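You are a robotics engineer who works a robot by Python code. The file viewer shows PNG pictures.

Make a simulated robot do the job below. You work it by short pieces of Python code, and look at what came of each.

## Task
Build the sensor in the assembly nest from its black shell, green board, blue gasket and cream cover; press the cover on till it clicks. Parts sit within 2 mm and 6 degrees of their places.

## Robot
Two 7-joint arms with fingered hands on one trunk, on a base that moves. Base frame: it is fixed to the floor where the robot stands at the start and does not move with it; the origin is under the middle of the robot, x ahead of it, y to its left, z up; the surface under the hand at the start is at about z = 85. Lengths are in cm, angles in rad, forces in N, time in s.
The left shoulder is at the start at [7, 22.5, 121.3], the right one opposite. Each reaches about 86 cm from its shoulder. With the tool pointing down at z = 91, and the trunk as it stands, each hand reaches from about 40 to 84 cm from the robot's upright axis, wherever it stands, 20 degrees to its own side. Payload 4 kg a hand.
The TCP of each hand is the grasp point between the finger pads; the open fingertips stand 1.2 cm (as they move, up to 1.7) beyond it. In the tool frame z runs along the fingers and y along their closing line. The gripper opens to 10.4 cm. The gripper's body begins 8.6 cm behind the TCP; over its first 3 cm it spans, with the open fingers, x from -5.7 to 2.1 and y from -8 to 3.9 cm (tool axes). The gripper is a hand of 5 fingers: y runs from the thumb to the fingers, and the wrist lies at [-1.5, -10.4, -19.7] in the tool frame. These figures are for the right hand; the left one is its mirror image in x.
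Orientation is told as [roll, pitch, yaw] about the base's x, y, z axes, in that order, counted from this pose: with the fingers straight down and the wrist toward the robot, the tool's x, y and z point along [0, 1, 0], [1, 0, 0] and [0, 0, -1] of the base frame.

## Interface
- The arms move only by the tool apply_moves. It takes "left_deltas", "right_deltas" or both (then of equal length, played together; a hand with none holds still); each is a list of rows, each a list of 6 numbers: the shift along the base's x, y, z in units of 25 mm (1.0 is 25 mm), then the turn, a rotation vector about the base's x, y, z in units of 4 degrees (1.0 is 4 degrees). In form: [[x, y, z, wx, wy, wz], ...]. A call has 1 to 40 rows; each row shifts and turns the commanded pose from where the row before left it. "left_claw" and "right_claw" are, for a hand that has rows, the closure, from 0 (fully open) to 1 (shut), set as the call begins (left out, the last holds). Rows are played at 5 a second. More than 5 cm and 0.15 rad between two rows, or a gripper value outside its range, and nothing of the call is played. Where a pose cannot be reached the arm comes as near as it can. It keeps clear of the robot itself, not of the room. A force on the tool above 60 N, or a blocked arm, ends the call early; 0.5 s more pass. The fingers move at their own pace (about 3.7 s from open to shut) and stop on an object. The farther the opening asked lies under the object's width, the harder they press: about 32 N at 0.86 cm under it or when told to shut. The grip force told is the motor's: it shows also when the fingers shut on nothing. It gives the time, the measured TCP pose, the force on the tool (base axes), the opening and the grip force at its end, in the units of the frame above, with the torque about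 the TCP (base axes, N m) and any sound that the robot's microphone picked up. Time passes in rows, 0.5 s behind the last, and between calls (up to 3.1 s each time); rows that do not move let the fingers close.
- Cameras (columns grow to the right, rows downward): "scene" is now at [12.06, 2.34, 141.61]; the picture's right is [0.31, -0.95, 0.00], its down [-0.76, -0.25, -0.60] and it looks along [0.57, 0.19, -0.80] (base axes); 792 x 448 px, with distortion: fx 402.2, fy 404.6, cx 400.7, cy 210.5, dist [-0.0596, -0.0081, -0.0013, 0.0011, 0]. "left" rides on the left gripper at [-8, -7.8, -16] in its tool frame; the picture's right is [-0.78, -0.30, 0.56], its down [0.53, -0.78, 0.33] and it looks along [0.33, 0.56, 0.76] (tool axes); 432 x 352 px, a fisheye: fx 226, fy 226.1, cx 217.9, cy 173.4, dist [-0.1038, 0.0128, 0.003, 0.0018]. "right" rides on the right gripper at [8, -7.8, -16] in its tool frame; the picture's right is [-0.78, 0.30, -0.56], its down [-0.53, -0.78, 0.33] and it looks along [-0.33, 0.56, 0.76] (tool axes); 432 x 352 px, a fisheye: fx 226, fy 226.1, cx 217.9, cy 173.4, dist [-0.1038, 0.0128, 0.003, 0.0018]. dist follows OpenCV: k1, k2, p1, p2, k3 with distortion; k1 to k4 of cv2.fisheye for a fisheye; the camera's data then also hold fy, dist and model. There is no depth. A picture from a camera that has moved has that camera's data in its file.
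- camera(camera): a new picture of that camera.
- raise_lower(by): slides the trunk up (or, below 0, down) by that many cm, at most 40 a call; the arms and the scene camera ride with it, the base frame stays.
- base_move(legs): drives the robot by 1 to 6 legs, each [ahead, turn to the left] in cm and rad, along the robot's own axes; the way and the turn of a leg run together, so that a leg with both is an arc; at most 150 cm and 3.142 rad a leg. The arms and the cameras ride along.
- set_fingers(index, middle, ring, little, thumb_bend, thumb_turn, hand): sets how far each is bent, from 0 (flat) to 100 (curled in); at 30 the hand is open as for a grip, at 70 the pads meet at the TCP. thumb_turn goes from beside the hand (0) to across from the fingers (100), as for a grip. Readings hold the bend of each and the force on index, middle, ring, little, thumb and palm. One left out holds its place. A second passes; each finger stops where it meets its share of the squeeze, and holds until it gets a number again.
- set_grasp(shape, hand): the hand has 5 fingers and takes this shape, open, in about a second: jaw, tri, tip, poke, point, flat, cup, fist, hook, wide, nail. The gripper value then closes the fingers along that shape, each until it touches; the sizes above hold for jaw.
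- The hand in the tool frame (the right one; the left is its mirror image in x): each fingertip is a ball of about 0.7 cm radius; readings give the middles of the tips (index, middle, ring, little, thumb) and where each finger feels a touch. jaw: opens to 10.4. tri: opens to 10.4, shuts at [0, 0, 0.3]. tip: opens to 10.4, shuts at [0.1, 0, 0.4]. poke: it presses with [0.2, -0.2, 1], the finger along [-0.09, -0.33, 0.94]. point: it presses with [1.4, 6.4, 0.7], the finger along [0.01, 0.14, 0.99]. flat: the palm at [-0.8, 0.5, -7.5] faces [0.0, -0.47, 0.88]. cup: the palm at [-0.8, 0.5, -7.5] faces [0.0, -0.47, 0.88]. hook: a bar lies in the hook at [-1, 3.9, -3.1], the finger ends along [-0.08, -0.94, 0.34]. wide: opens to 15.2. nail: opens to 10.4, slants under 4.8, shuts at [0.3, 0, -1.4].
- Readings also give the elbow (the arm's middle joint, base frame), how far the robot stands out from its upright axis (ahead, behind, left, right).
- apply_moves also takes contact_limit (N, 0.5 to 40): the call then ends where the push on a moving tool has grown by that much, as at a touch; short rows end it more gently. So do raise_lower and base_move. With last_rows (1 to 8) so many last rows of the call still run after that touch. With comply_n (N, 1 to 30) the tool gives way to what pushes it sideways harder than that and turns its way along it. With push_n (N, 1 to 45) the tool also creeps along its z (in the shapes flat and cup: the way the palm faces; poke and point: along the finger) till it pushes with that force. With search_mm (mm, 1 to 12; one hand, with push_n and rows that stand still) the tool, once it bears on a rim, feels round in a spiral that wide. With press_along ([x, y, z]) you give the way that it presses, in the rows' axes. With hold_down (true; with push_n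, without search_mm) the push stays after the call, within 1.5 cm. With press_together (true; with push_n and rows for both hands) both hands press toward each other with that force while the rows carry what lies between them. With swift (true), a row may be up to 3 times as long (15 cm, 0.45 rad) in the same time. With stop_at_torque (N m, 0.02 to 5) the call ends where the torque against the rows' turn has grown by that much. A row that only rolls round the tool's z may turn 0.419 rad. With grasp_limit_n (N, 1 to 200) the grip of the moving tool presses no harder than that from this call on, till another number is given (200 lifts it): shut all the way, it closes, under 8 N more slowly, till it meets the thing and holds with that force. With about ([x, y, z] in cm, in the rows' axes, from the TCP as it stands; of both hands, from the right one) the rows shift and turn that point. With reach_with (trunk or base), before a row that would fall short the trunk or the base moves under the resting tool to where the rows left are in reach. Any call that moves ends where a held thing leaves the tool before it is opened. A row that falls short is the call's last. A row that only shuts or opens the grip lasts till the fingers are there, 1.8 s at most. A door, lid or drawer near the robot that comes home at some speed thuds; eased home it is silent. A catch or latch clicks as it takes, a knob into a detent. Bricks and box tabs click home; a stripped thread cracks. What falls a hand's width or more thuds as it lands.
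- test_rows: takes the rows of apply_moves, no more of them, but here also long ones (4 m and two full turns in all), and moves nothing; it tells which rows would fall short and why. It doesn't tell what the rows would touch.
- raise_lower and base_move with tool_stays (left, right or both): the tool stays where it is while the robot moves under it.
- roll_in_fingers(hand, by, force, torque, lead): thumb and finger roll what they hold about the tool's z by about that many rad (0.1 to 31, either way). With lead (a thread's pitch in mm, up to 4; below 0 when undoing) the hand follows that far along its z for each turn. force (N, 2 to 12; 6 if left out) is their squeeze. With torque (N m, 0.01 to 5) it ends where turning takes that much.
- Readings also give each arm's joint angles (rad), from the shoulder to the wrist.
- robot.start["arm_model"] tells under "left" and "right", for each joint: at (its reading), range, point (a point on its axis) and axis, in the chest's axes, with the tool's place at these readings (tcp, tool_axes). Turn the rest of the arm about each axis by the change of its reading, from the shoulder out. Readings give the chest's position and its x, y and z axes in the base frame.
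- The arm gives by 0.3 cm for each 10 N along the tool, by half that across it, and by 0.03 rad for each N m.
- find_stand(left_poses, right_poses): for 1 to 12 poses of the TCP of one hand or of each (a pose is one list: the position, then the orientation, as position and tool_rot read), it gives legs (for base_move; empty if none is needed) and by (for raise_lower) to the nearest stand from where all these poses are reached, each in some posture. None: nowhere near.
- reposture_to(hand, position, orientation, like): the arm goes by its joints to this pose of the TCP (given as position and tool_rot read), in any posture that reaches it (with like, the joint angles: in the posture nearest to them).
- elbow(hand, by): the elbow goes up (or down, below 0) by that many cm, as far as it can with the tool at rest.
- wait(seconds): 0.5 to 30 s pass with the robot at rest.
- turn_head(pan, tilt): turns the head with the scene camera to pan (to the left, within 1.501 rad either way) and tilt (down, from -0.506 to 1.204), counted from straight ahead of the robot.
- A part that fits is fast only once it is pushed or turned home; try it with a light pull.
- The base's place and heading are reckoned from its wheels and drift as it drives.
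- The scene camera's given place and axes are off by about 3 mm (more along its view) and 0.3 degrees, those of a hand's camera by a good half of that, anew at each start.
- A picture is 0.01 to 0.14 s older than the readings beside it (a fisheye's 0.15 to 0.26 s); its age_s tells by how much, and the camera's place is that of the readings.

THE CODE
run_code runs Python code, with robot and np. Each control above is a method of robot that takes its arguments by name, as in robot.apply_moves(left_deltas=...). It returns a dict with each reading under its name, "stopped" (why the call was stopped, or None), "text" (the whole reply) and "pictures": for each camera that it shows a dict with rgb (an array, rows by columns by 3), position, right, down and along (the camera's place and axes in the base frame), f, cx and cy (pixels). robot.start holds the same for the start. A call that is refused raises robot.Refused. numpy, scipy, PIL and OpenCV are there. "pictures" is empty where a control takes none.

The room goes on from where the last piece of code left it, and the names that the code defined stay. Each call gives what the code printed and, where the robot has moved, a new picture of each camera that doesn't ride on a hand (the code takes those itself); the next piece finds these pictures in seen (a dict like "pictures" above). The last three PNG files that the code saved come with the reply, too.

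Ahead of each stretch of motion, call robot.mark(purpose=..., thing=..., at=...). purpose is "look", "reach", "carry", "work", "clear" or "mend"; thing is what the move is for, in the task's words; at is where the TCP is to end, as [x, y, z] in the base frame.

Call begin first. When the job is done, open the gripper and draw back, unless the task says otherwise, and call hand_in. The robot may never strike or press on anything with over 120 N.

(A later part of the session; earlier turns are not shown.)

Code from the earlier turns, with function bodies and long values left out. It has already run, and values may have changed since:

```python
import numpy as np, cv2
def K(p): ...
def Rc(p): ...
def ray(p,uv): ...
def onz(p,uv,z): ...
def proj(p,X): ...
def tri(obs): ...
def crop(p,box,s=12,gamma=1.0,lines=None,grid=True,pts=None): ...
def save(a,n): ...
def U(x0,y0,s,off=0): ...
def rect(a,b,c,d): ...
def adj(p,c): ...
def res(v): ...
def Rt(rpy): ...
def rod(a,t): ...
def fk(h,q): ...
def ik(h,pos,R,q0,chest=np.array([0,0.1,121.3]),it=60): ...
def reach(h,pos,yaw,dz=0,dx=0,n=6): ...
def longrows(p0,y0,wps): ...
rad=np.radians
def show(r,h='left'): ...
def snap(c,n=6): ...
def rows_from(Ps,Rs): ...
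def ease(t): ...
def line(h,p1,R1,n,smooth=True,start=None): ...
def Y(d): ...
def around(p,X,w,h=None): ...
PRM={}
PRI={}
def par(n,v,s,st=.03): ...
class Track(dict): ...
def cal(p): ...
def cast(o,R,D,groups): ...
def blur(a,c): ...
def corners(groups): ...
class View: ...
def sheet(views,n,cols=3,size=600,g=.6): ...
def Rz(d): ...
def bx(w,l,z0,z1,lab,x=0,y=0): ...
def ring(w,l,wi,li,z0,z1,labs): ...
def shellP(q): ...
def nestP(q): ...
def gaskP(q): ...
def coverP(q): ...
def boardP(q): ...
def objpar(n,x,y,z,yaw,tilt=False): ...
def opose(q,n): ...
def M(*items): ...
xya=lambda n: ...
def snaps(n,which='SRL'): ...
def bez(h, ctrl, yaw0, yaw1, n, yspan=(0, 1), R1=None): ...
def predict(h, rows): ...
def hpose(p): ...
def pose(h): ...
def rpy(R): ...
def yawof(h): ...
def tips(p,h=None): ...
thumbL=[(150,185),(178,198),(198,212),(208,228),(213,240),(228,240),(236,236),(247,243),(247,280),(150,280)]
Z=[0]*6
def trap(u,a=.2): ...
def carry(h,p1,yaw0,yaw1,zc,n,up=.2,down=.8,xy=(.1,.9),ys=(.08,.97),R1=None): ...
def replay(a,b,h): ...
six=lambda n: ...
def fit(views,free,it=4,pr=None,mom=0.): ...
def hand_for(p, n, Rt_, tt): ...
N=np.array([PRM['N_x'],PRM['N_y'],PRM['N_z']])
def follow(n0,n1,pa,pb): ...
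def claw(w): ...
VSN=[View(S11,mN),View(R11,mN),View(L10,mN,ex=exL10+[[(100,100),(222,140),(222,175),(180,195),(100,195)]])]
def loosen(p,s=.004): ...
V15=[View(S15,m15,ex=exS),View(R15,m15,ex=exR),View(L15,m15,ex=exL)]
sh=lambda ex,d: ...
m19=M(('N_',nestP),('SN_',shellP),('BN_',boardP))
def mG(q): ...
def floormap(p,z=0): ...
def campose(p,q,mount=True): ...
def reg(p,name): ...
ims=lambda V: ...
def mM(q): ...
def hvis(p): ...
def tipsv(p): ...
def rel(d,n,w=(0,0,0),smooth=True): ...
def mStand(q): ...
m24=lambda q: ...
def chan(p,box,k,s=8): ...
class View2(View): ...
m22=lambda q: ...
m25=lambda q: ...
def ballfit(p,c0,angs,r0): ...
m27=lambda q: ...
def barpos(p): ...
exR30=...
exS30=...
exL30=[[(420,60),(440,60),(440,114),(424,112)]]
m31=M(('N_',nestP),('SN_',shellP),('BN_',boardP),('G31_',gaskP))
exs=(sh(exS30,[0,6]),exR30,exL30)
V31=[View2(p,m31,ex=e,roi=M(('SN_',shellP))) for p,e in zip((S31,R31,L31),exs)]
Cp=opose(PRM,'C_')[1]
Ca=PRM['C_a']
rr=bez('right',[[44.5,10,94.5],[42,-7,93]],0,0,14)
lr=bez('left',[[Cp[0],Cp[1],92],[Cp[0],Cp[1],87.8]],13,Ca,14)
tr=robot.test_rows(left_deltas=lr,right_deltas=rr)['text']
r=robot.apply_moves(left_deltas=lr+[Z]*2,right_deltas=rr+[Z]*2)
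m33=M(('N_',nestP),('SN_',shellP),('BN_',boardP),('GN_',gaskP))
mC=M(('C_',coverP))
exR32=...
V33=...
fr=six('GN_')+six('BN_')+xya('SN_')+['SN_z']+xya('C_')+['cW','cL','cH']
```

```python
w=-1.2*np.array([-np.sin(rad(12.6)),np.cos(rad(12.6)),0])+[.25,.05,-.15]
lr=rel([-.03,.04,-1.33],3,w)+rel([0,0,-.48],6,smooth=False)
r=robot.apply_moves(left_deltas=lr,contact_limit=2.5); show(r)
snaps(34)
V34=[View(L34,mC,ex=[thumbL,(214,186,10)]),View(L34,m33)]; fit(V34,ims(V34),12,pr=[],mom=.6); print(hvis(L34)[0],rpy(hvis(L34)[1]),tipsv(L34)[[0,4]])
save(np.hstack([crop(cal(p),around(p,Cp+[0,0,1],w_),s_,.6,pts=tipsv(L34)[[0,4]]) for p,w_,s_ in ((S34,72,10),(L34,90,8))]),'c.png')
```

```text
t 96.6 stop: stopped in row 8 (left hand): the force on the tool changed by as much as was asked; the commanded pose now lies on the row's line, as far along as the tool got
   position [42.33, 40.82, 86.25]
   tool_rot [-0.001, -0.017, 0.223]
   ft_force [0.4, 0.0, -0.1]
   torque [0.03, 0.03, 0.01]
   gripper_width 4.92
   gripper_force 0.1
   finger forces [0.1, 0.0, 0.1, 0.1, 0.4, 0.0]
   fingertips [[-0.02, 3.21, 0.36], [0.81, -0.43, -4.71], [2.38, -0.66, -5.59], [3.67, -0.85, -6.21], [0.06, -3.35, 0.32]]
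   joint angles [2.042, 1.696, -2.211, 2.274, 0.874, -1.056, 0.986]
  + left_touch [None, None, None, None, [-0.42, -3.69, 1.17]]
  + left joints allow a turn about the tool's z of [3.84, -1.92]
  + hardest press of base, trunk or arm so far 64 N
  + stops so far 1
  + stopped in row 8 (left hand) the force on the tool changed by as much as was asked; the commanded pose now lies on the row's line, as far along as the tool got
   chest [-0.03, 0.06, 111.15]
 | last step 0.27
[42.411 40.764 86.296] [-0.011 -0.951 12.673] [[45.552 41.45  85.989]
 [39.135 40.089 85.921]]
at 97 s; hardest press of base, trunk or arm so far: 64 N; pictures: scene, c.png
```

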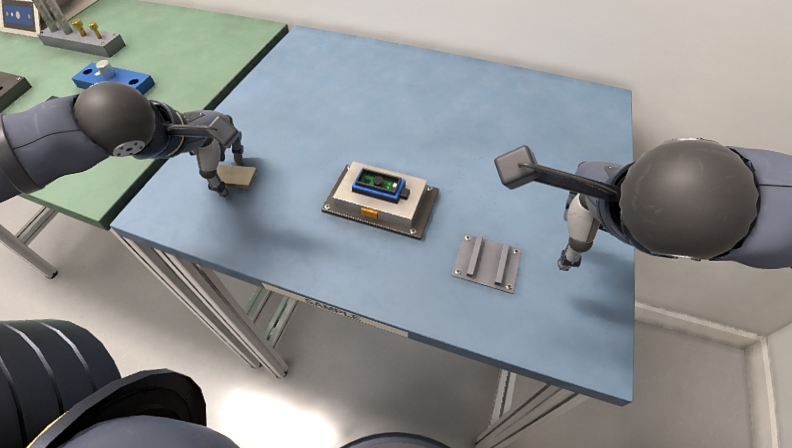

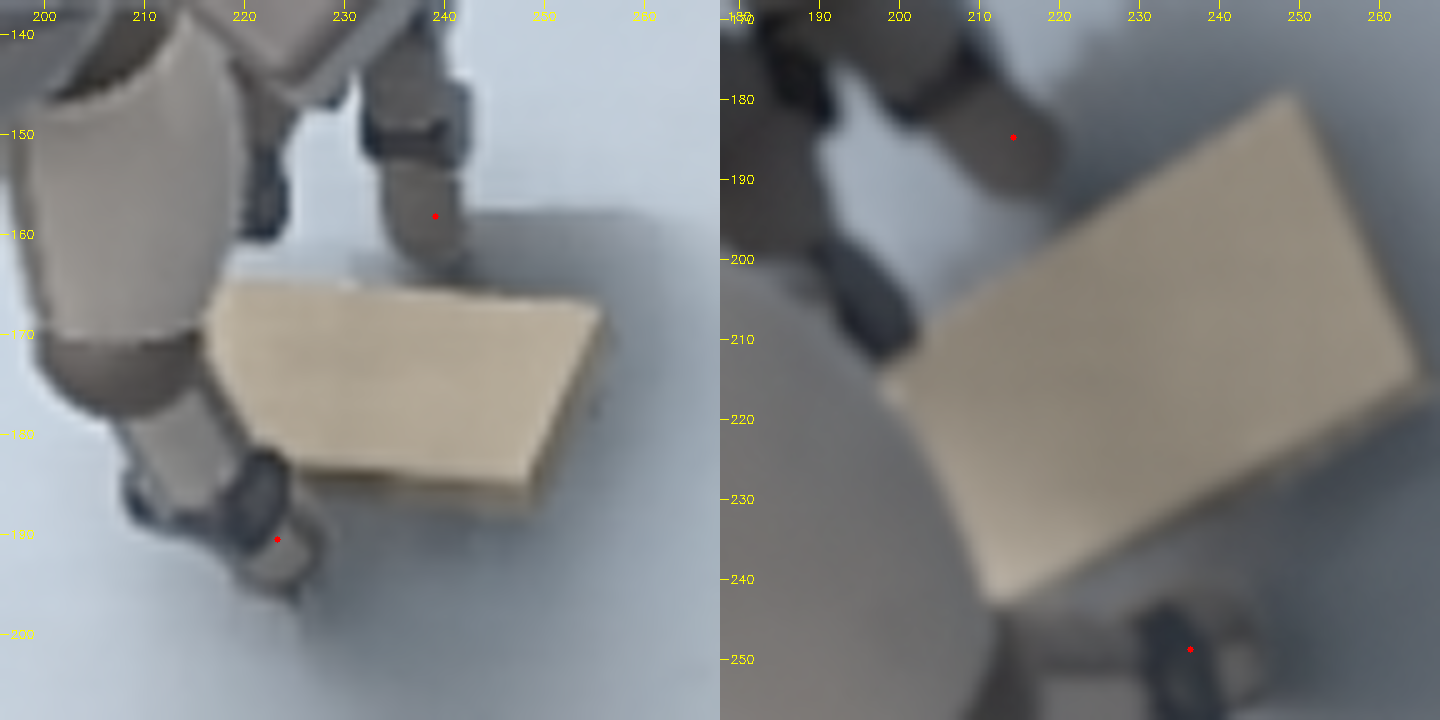

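```python
w=.6*np.array([-np.sin(rad(12.6)),np.cos(rad(12.6)),0])
r=robot.apply_moves(left_deltas=rel([0,0,-.08],1,w)+[Z]*7,left_claw=1.0,grasp_limit_n=4,push_n=3); show(r)
snaps(35)
exL35=[[(150,185),(178,195),(190,196),(202,203),(204,216),(210,232),(226,232),(234,229),(243,235),(245,280),(150,280)],(217,192,9.5),(210,184,10)]
V35=[View(L35,mC,ex=exL35),View(L35,m33)]; fit(V35,ims(V35),12,pr=[],mom=.6); print(hvis(L35)[0],rpy(hvis(L35)[1]),tipsv(L35)[[0,4]])
save(np.hstack([crop(cal(p),around(p,Cp+[0,0,1],w_),s_,.6,pts=tipsv(L35)[[0,4]]) for p,w_,s_ in ((S35,72,10),(L35,90,8))]),'c.png')
```

```text
t 98.4 stop: None
   position [42.33, 40.87, 86.2]
   tool_rot [0.005, -0.007, 0.223]
   ft_force [-1.0, 0.1, 3.5]
   torque [-0.03, 0.12, 0.01]
   gripper_width 3.08
   gripper_force 4.2
   finger forces [3.3, 0.0, 0.0, 0.0, 6.4, 0.1]
   fingertips [[0.12, 2.13, 0.45], [0.86, -0.35, -5.36], [2.41, -0.64, -6.12], [3.59, -0.68, -6.63], [0.1, -2.57, 0.24]]
   joint angles [2.042, 1.691, -2.21, 2.272, 0.881, -1.065, 0.983]
  + left_mean force [-0.86, -0.05, 2.92]
  + left_touch [[0.05, 1.6, 0.37], None, None, None, [-0.21, -2.34, 0.77]]
  + right_mean force [0.1, -0.23, 0.06]
  + left joints allow a turn about the tool's z of [3.84, -1.92]
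  + hardest press of base, trunk or arm so far 64 N
  + stops so far 1
   chest [-0.06, 0.04, 111.15]
 | last step 0.79
[42.328 40.744 86.307] [ 0.271 -0.535 12.703] [[44.383 41.333 85.877]
 [39.801 40.278 86.043]]
at 98 s; hardest press of base, trunk or arm so far: 64 N; pictures: scene, c.png
```

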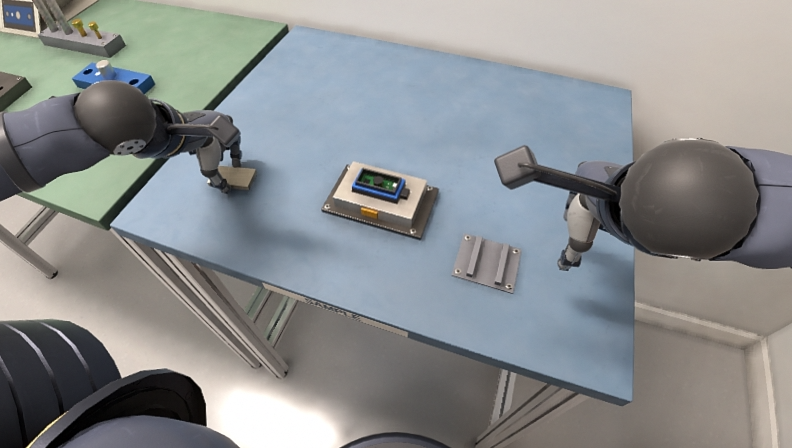

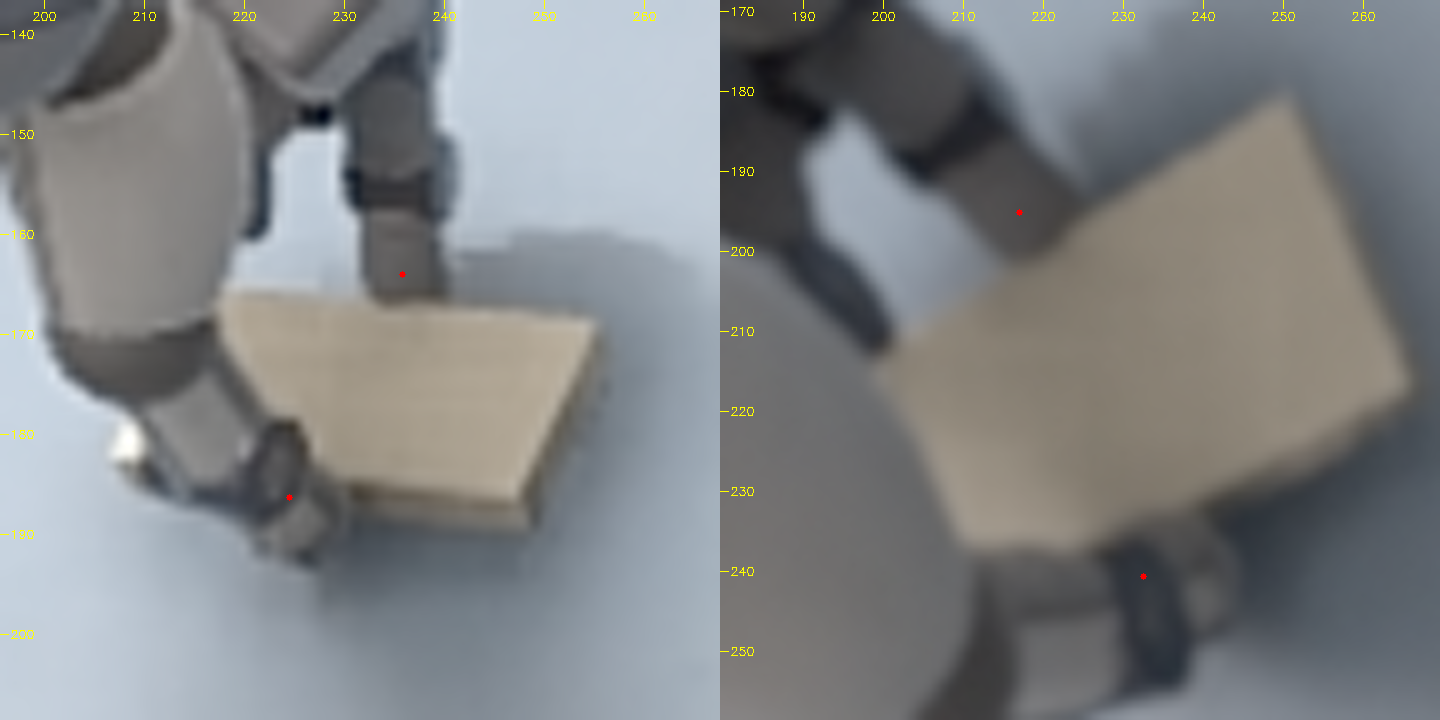

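```python
SNp=opose(PRM,'SN_')[1]; SNa=PRM['SN_a']
robot.mark(purpose='carry',thing='cream cover',at=[float(SNp[0]),float(SNp[1]),90.5])
r=robot.apply_moves(left_deltas=rel([0,0,.7],4)+[Z]*3); show(r)
snaps(36)
objpar('C36_',42.3,40.75,85.55,12.5,tilt=True)
m36=M(('C36_',coverP))
exS36=[[(185,120),(250,120),(243,165),(230,165),(220,164),(220,170),(226,175),(232,184),(230,193),(218,193),(203,183),(185,170)]]
V36=[View(L36,m36,ex=exL35),View(S36,m36,ex=exS36),View(L36,m33)]; fit(V36[2:],ims(V36),8,pr=[],mom=.6); fit(V36,six('C36_')+ims(V36),16,pr=six('C36_'),mom=.6); print(hvis(L36)[0],rpy(hvis(L36)[1]),tipsv(L36)[[0,4]])
sheet(V36,'a.png',size=640)
```

```text
t 99.9 stop: None
   position [42.45, 40.83, 87.03]
   tool_rot [0.005, -0.009, 0.223]
   ft_force [-0.4, 1.0, 0.5]
   torque [0.0, -0.02, -0.04]
   gripper_width 3.0
   gripper_force 4.1
   finger forces [4.0, 0.0, 0.0, 0.0, 4.0, 0.0]
   fingertips [[0.05, 2.24, 0.49], [0.86, -0.23, -5.5], [2.44, -0.61, -6.23], [3.62, -0.65, -6.82], [-0.01, -2.51, 0.34]]
   joint angles [2.047, 1.696, -2.189, 2.276, 0.901, -1.08, 0.969]
  + left_mean force [-0.04, -0.12, -0.18]
  + left_touch [[0.0, 1.68, 0.37], None, None, None, [0.05, -1.92, 0.31]]
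  + right_mean force [-0.05, -0.24, 0.37]
  + left joints allow a turn about the tool's z of [3.84, -1.92]
  + hardest press of base, trunk or arm so far 64 N
  + stops so far 1
   chest [-0.01, 0.07, 111.15]
 | last step 0.3
C36_x=42.220(0.025), C36_y=40.837(0.035), C36_z=85.517(0.042), C36_a=12.524(0.467), C36_r=-0.666(0.778), C36_p=1.265(0.611) | last step 0.34
[42.354 40.802 86.977] [ 0.252 -0.706 12.774] [[44.532 41.349 86.515]
 [39.912 40.239 86.606]]
at 100 s; hardest press of base, trunk or arm so far: 64 N; pictures: scene, a.png
```

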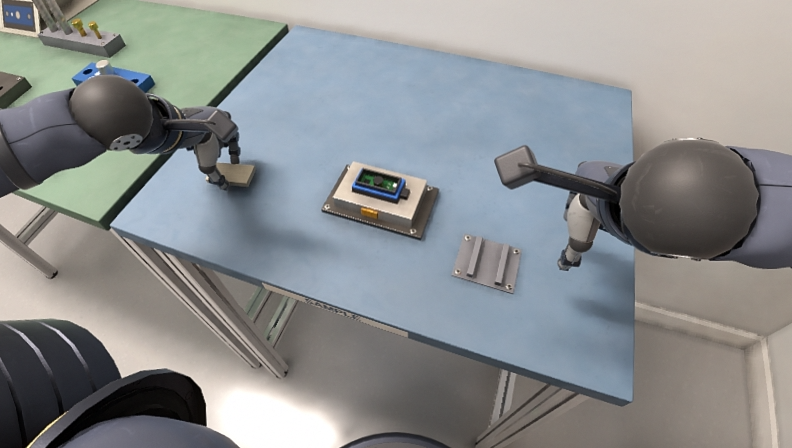

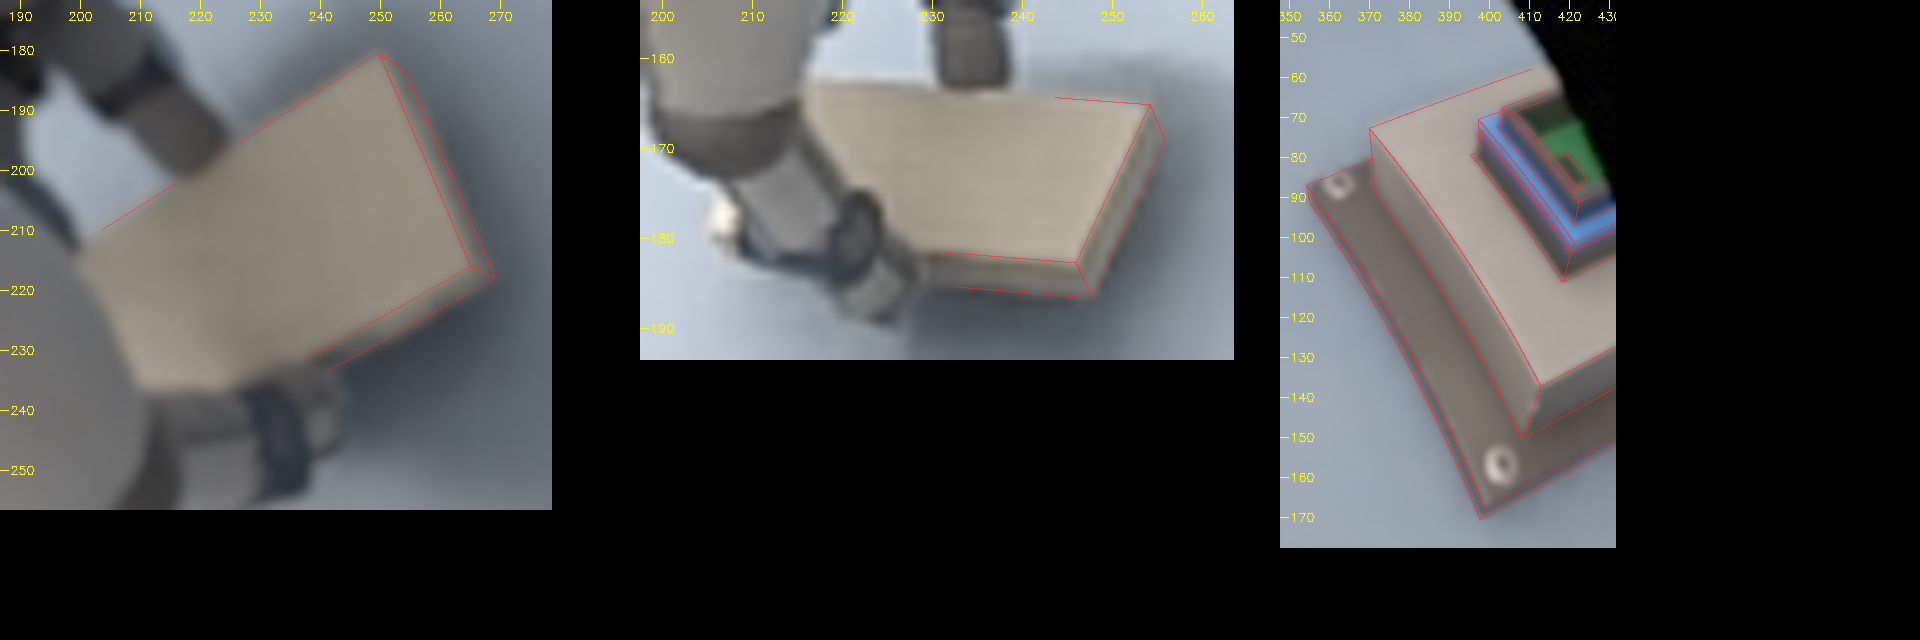

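```python
PRM['C36_r']=-.3; PRM['C36_p']=.7; PRM['C36_z']=85.62
p1,R1_=hand_for(L36,'C36_',Rz(SNa-180),[SNp[0],SNp[1],90.2]); print(p1,rpy(R1_))
lr=carry('left',p1,yawof('left'),rpy(R1_)[2],92.3,22,up=.38,down=.75,xy=(.08,.92),R1=R1_)
pe=predict('left',lr); print(pe[::4]); tr=robot.test_rows(left_deltas=lr)['text']; assert tr.startswith('every') and pe[:,2].min()>100
r=robot.apply_moves(left_deltas=lr+[Z]*3); show(r); print(r['left_elbow'])
snaps(37); follow('C36_','C37_',L36,L37)
m37=M(('N_',nestP),('SN_',shellP),('BN_',boardP),('GN_',gaskP),('C37_',coverP))
sheet([View(p,m37,roi=M(('SN_',shellP),('C37_',coverP))) for p in (S37,R37,L37)],'a.png',g=.6,size=640)
save(np.hstack([crop(p,around(p,N+[0,0,2],w_),s_,.7) for p,w_,s_ in ((S37,100,6),(R37,100,6),(L37,150,4))]),'c.png')
```

```text
[45.711 17.733 91.553] [ 0.491 -1.378  0.324]
[[  4.895  55.465 108.778  -1.09    0.   ]
 [  6.181  55.564 109.486  -1.18    0.   ]
 [ 11.317  55.298 112.59   -1.228   0.   ]
 [ 18.962  52.891 116.541  -1.242   0.   ]
 [ 24.929  49.215 118.887  -1.256   0.   ]
 [ 26.672  47.896 119.073  -1.246   0.   ]]
t 105.0 stop: None
   position [45.5, 17.54, 91.39]
   tool_rot [0.007, -0.02, 0.001]
   ft_force [-1.0, -1.1, -0.5]
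   torque [-0.01, 0.01, 0.01]
   gripper_width 3.0
   gripper_force 3.9
   finger forces [3.9, 0.0, 0.1, 0.0, 3.8, 0.1]
   fingertips [[0.05, 2.24, 0.49], [0.86, -0.23, -5.5], [2.44, -0.61, -6.23], [3.62, -0.65, -6.82], [-0.01, -2.51, 0.34]]
   joint angles [1.932, 0.932, -1.976, 2.363, 0.958, -1.276, 1.553]
  + left_mean force [-0.03, 0.08, 0.09]
  + left_touch [[-0.03, 1.78, 0.39], None, None, None, [-0.01, -1.92, 0.3]]
  + right_mean force [-0.06, 0.03, -0.01]
  + left joints allow a turn about the tool's z of [4.189, -1.571]
  + hardest press of base, trunk or arm so far 64 N
  + stops so far 1
   chest [-0.03, 0.01, 111.22]
[26.59, 47.96, 117.67]
expected [45.445 17.758 90.205] [-0.05   0.188 -0.111]
at 105 s; hardest press of base, trunk or arm so far: 64 N; pictures: scene, a.png, c.png
```

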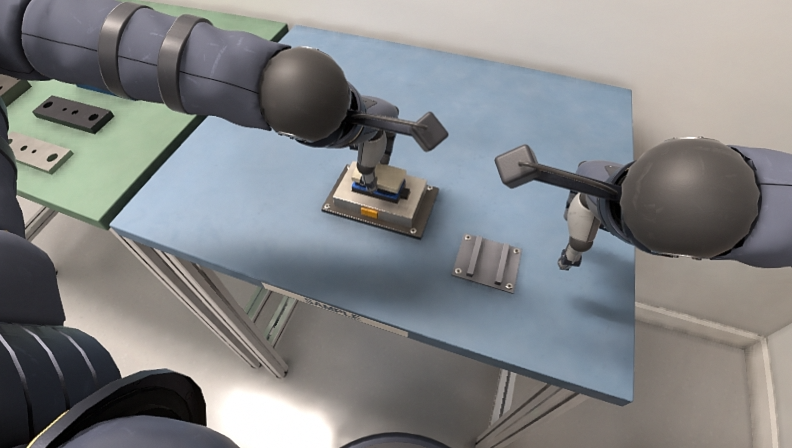

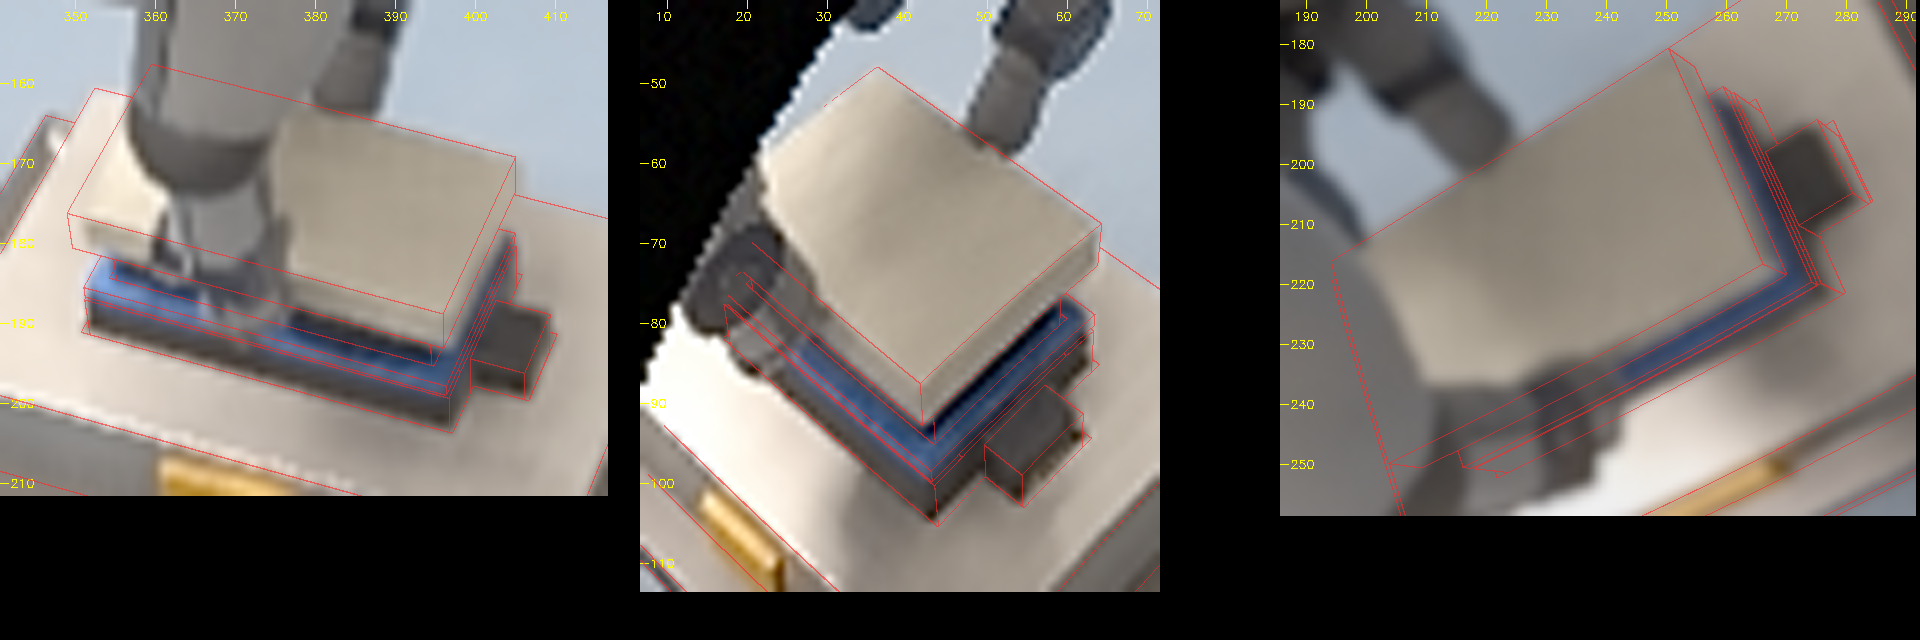

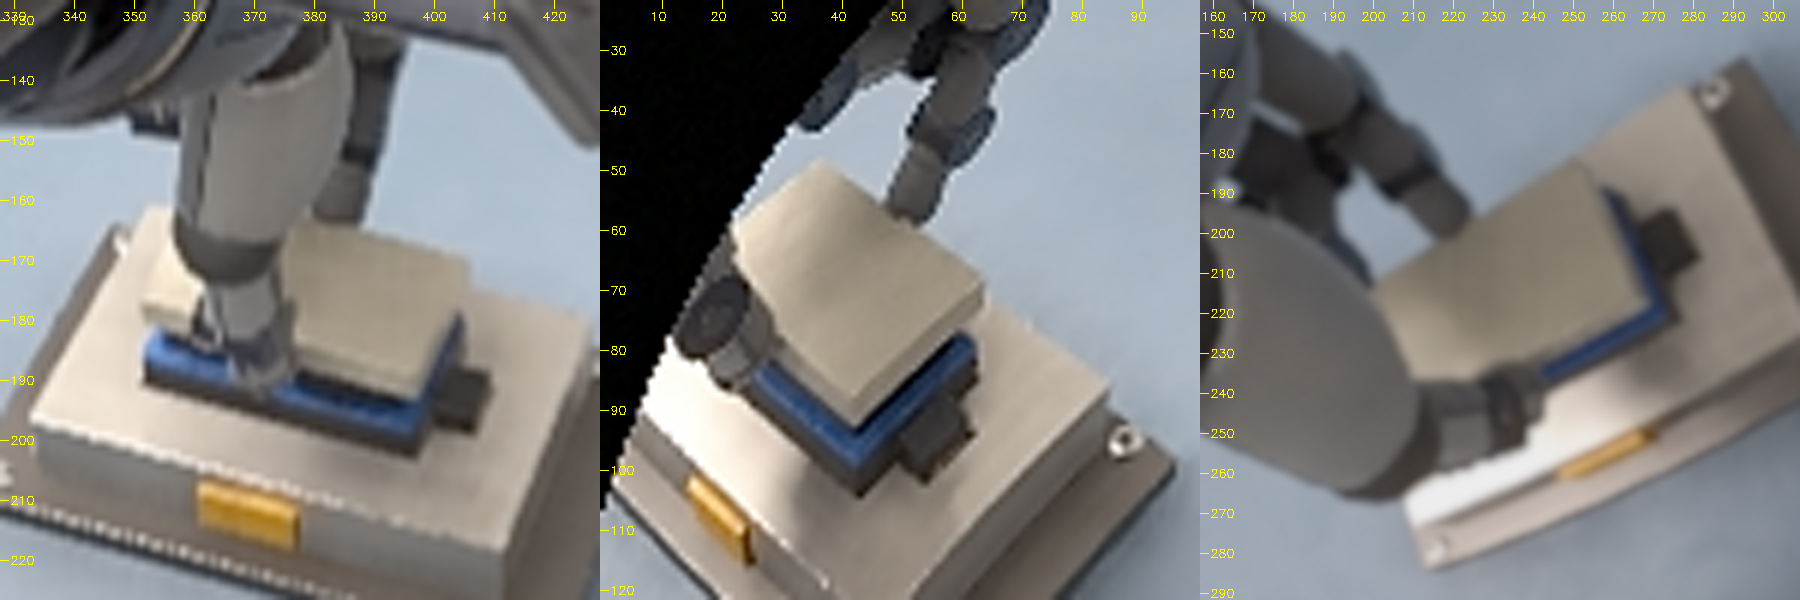

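```python
exS37=[[(320,120),(440,120),(440,155),(392,150),(390,166),(377,165),(376,172),(378,178),(378,190),(373,194),(364,191),(358,182),(359,172),(355,165),(355,152),(320,152)],[(359,205),(379,209),(379,220),(359,215)]]
exR37=[[(0,0),(80,0),(68,45),(57,60),(50,60),(45,55),(48,42),(30,46),(21,59),(24,67),(30,74),(30,81),(23,89),(15,87),(8,80),(0,80)],[(12,101),(16,99),(26,109),(25,118),(12,106)]]
exL37=exL35+[[(140,120),(200,150),(216,172),(205,205),(140,200)],[(205,250),(238,250),(218,262),(205,268)],[(245,256),(268,247),(272,253),(248,263)]]
exs=(exS37,exR37,exL37)
PRI['C37_r']=(0,2);PRI['C37_p']=(0,2)
V37=[View2(p,m37,ex=e) for p,e in zip((S37,R37,L37),exs)]
fr=six('C37_'); fit(V37,fr+ims(V37),16,pr=fr,mom=.6)
fr=six('C37_')+['cW','cL','cH']+xya('SN_')+xya('GN_'); fit(V37,fr+ims(V37),10,pr=fr,mom=.6)
sheet([View(p,m37,ex=e,roi=M(('SN_',shellP),('C37_',coverP))) for p,e in zip((S37,R37,L37),exs)],'a.png',g=.6,size=640)
```

```text
C37_x=45.480(0.022), C37_y=17.653(0.022), C37_z=90.184(0.028), C37_a=-0.287(0.315), C37_r=0.508(0.407), C37_p=0.409(0.510) | last step 0.29
C37_x=45.479(0.023), C37_y=17.601(0.024), C37_z=90.199(0.029), C37_a=-0.289(0.395), C37_r=0.699(0.518), C37_p=-0.677(0.798), cW=3.578(0.030), cL=6.533(0.041), cH=0.877(0.032), SN_x=45.525(0.044), SN_y=17.745(0.019), SN_a=180.668(0.691), GN_x=45.502(0.019), GN_y=17.717(0.018), GN_a=0.566(0.377) | last step 0.6
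at 105 s; hardest press of base, trunk or arm so far: 64 N; pictures: a.png
```

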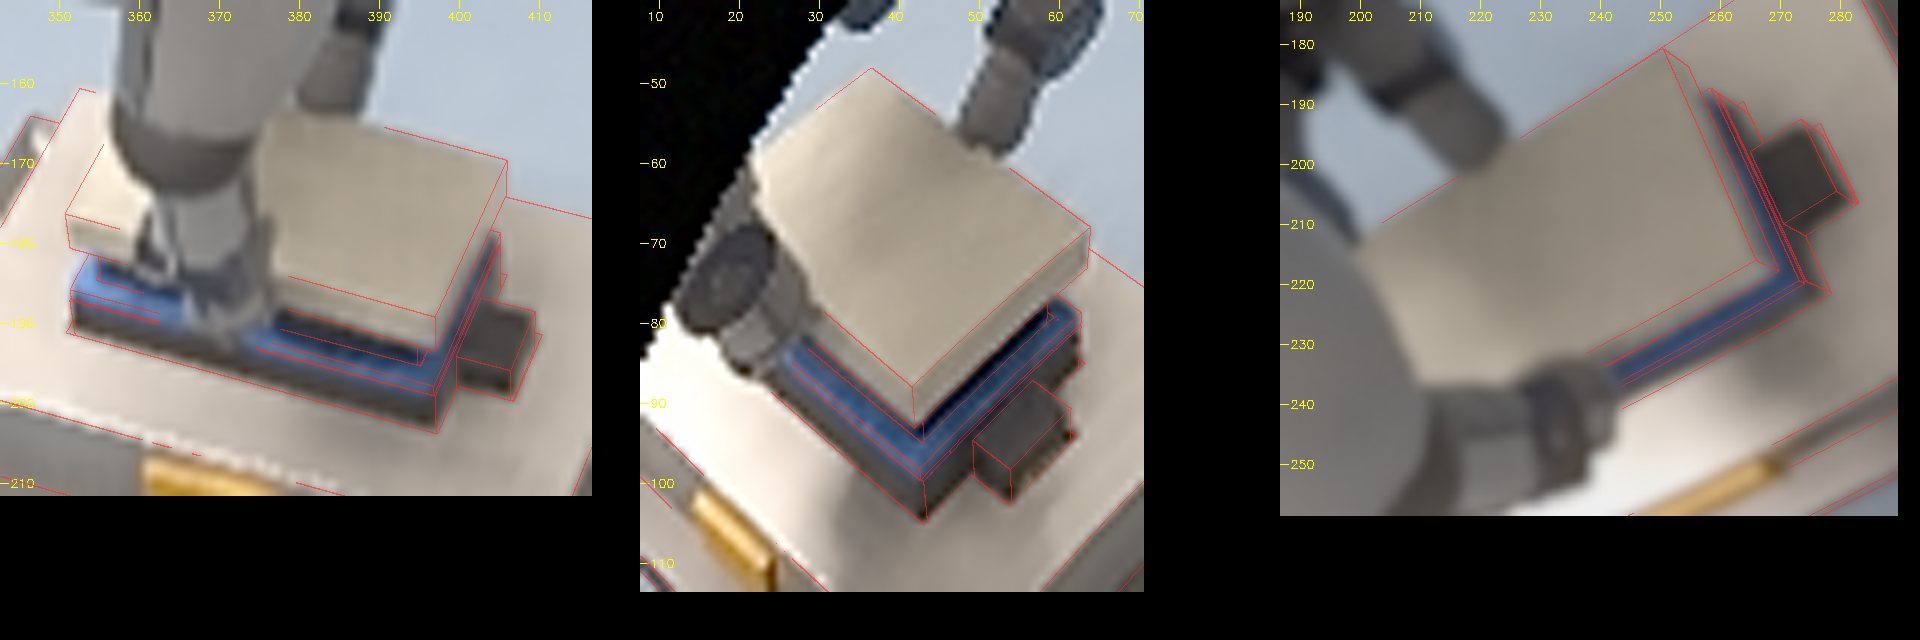

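```python
PRM['SN_x'],PRM['SN_y'],PRM['SN_a']=45.497,17.728,180.15
lr=rel([.02,.11,-.2],2,(-.4,0,.45))+rel([0,0,-1.08],9,smooth=False)
r=robot.apply_moves(left_deltas=lr,contact_limit=2.5); show(r)
snaps(38); follow('C37_','C38_',L37,L38)
m38=M(('N_',nestP),('SN_',shellP),('BN_',boardP),('GN_',gaskP),('C38_',coverP))
exs=(sh(exS37,[0,4]),sh(exR37,[0,5]),exL37)
V38=[View2(p,m38,ex=e) for p,e in zip((S38,R38,L38),exs)]
fr=six('C38_'); fit(V38,fr+ims(V38),16,pr=fr,mom=.6)
sheet([View(p,m38,ex=e,roi=M(('SN_',shellP),('C38_',coverP))) for p,e in zip((S38,R38,L38),exs)],'a.png',g=.6,size=640)
save(np.hstack([crop(p,around(p,N+[0,0,1.5],w_),s_,.7) for p,w_,s_ in ((S38,75,8),(R38,75,8),(L38,120,5))]),'c.png')
```

```text
t 107.8 stop: stopped in row 11 (left hand): the force on the tool changed by as much as was asked; the commanded pose now lies on the row's line, as far along as the tool got
   position [45.57, 17.79, 90.53]
   tool_rot [0.005, -0.021, 0.011]
   ft_force [0.4, -0.2, 0.4]
   torque [-0.02, -0.01, 0.0]
   gripper_width 3.04
   gripper_force 4.2
   finger forces [4.1, 0.0, 0.0, 0.1, 4.1, 0.0]
   fingertips [[0.05, 2.24, 0.49], [0.86, -0.23, -5.5], [2.44, -0.61, -6.23], [3.62, -0.65, -6.82], [-0.06, -2.48, 0.25]]
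   joint angles [1.902, 0.93, -1.984, 2.36, 0.92, -1.274, 1.573]
  + left_touch [[-0.07, 1.69, 0.44], None, None, None, [-0.14, -1.9, 0.28]]
  + left joints allow a turn about the tool's z of [4.189, -1.571]
  + hardest press of base, trunk or arm so far 64 N
  + stops so far 1
  + stopped in row 11 (left hand) the force on the tool changed by as much as was asked; the commanded pose now lies on the row's line, as far along as the tool got
   chest [-0.04, 0.01, 111.22]
expected [45.542 17.56  89.062] [ 0.557 -0.693  0.232]
C38_x=45.574(0.023), C38_y=17.748(0.025), C38_z=89.249(0.029), C38_a=0.014(0.335), C38_r=0.850(0.447), C38_p=-1.169(0.618) | last step 0.59
at 108 s; hardest press of base, trunk or arm so far: 64 N; pictures: scene, a.png, c.png
```

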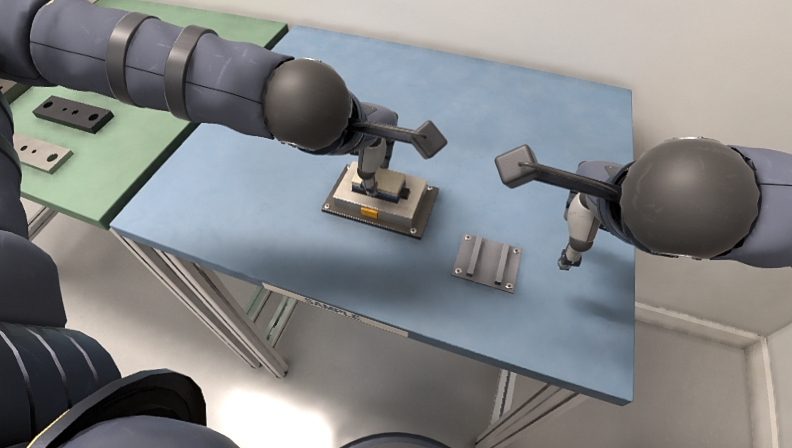

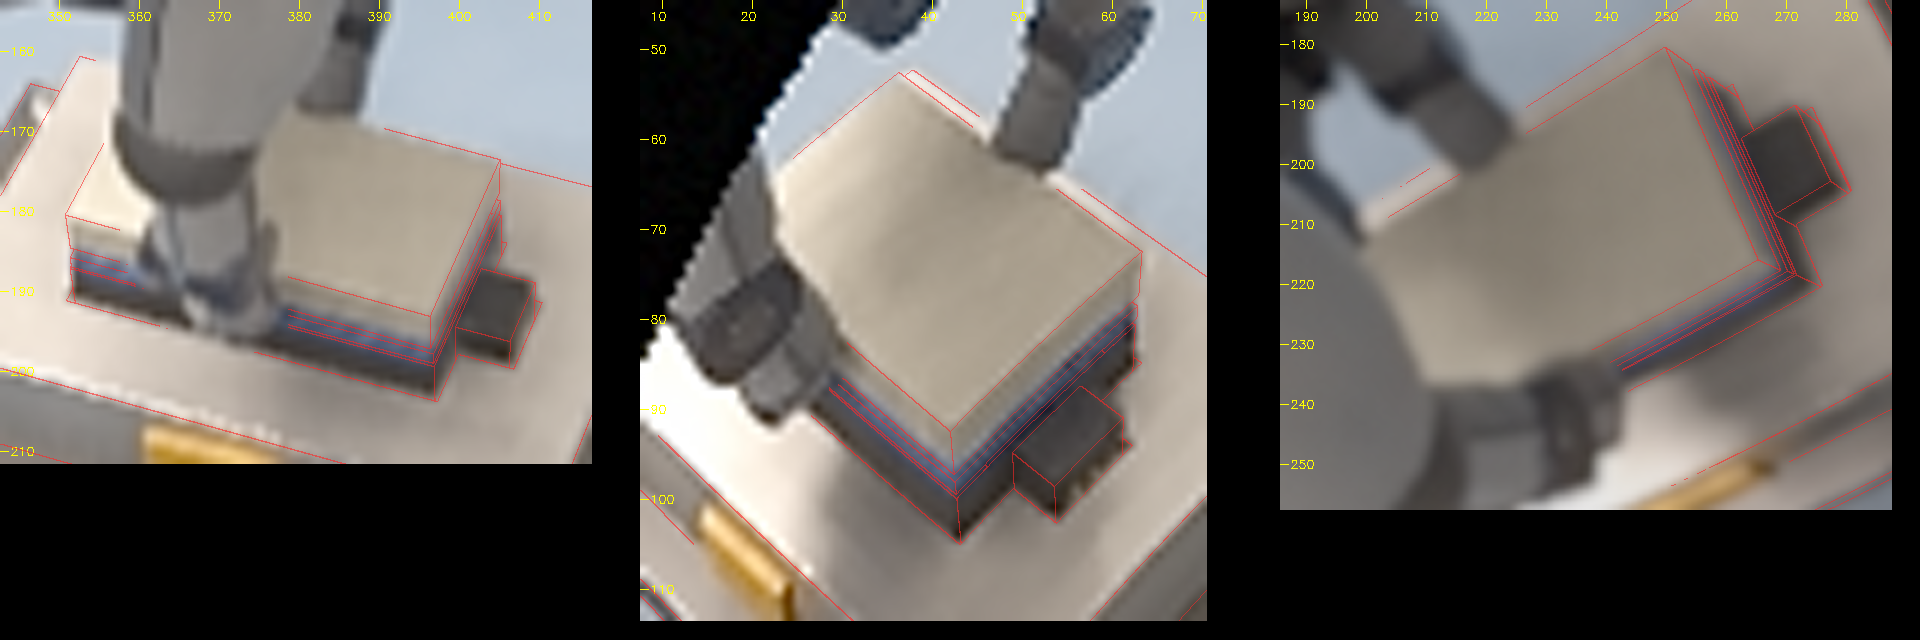

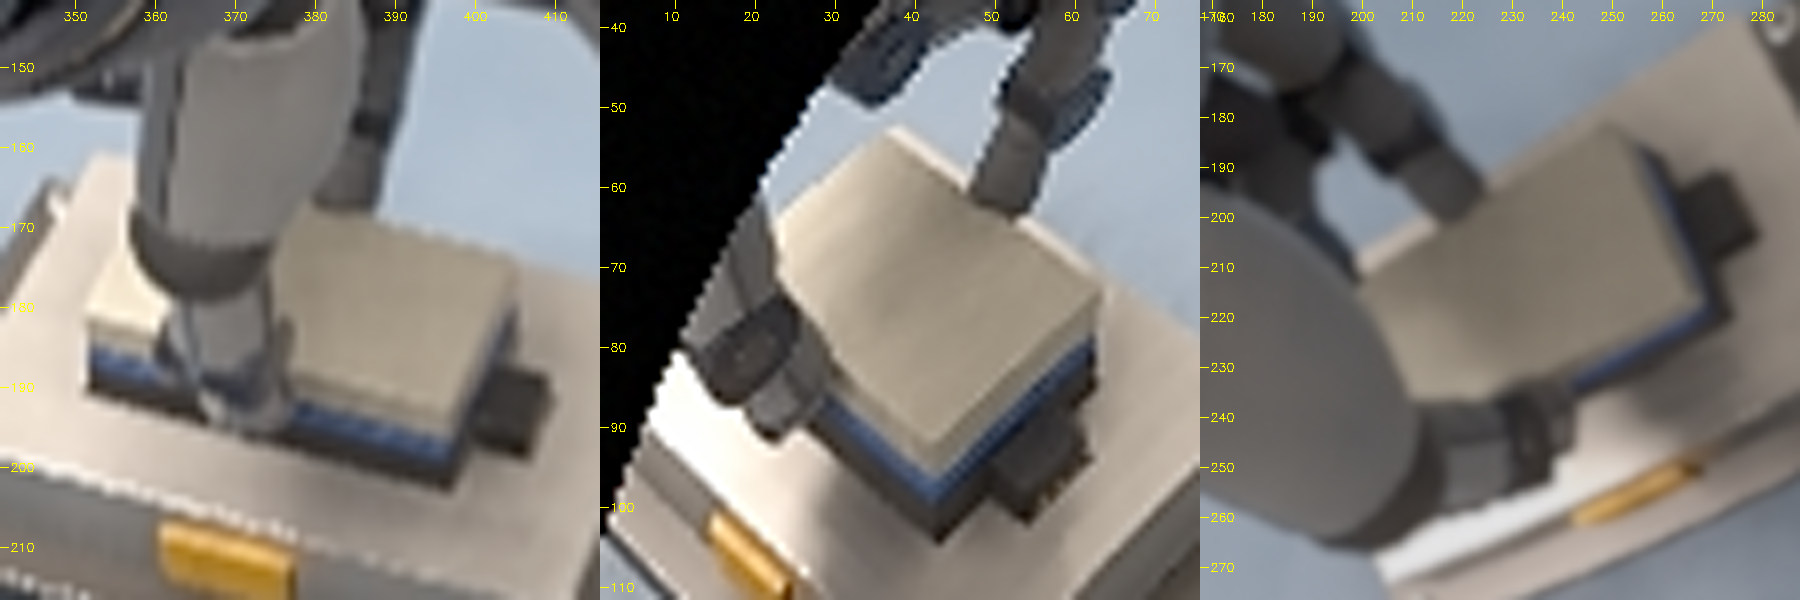

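```python
robot.mark(purpose='clear',thing='cream cover',at=[45.7,17.8,92.5])
r=robot.apply_moves(left_deltas=[Z]*2+rel([0,0,1.9],4),left_claw=claw(4.7)); show(r)
robot.mark(purpose='work',thing='cream cover',at=[45.7,17.9,90.8])
r=robot.set_grasp(shape='poke',hand='left'); show(r)
r=robot.wait(seconds=.5); show(r)
snaps(39)
objpar('C39_',45.52,17.74,89.22,0,tilt=True)
m39=M(('N_',nestP),('SN_',shellP),('BN_',boardP),('GN_',gaskP),('C39_',coverP))
sheet([View(p,m39,roi=M(('SN_',shellP),('C39_',coverP))) for p in (S39,R39,L39)],'a.png',g=.6,size=640)
save(np.hstack([crop(cal(p),around(p,N+[0,0,3],w_),s_,.7,pts=tips(L39)) for p,w_,s_ in ((S39,100,6),(R39,100,6),(L39,150,4))]),'c.png')
print(tips(L39))
```

```text
t 110.2 stop: None
   position [45.64, 17.62, 92.24]
   tool_rot [0.005, -0.021, 0.011]
   ft_force [-0.6, 1.4, 0.7]
   torque [-0.02, -0.02, -0.03]
   gripper_width 4.71
   gripper_force 0.1
   finger forces [0.0, 0.0, 0.1, 0.1, 0.1, 0.0]
   fingertips [[-0.02, 3.05, 0.42], [0.98, -0.39, -4.73], [2.49, -0.72, -5.55], [3.73, -0.77, -6.18], [0.02, -3.15, 0.33]]
   joint angles [1.939, 0.939, -1.951, 2.361, 0.984, -1.292, 1.541]
  + left joints allow a turn about the tool's z of [4.189, -1.571]
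  + hardest press of base, trunk or arm so far 64 N
  + stops so far 1
   chest [-0.02, 0.0, 111.22]
t 111.8 stop: None
   position [45.63, 17.62, 92.23]
   tool_rot [0.005, -0.021, 0.011]
   ft_force [0.0, -0.6, -0.1]
   torque [-0.02, 0.0, 0.03]
   gripper_width 0.0
   gripper_force 0.1
   finger forces [0.1, 0.0, 0.0, 0.0, 0.0, 0.0]
   fingertips [[-0.22, 0.37, 0.39], [0.93, -0.31, -4.19], [2.48, -0.72, -5.11], [3.88, -0.83, -5.67], [-0.95, 0.0, -3.86]]
   joint angles [1.939, 0.939, -1.951, 2.361, 0.983, -1.292, 1.541]
  + hardest press of base, trunk or arm so far 64 N
  + stops so far 1
   chest [-0.03, 0.01, 111.22]
t 112.3 stop: None
   position [45.64, 17.63, 92.23]
   tool_rot [0.005, -0.021, 0.011]
   ft_force [0.4, 0.3, 0.6]
   torque [-0.03, 0.01, 0.01]
   gripper_width 0.0
   gripper_force 0.1
   finger forces [0.1, 0.0, 0.0, 0.1, 0.1, 0.1]
   fingertips [[-0.21, 0.01, 0.3], [0.9, -0.36, -4.66], [2.48, -0.7, -5.5], [3.65, -0.87, -6.08], [-0.71, -0.28, -4.05]]
   joint angles [1.939, 0.939, -1.951, 2.361, 0.984, -1.292, 1.541]
  + left_mean force [0.05, -0.55, 0.33]
  + right_mean force [0.26, -0.29, 0.26]
  + hardest press of base, trunk or arm so far 64 N
  + stops so far 1
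   chest [-0.03, 0.01, 111.22]
[[45.78  17.675 92.117]
 [45.29  18.745 97.075]
 [44.913 20.315 97.919]
 [44.717 21.479 98.503]
 [45.402 17.141 96.456]]
at 112 s; hardest press of base, trunk or arm so far: 64 N; pictures: scene, a.png, c.png
```

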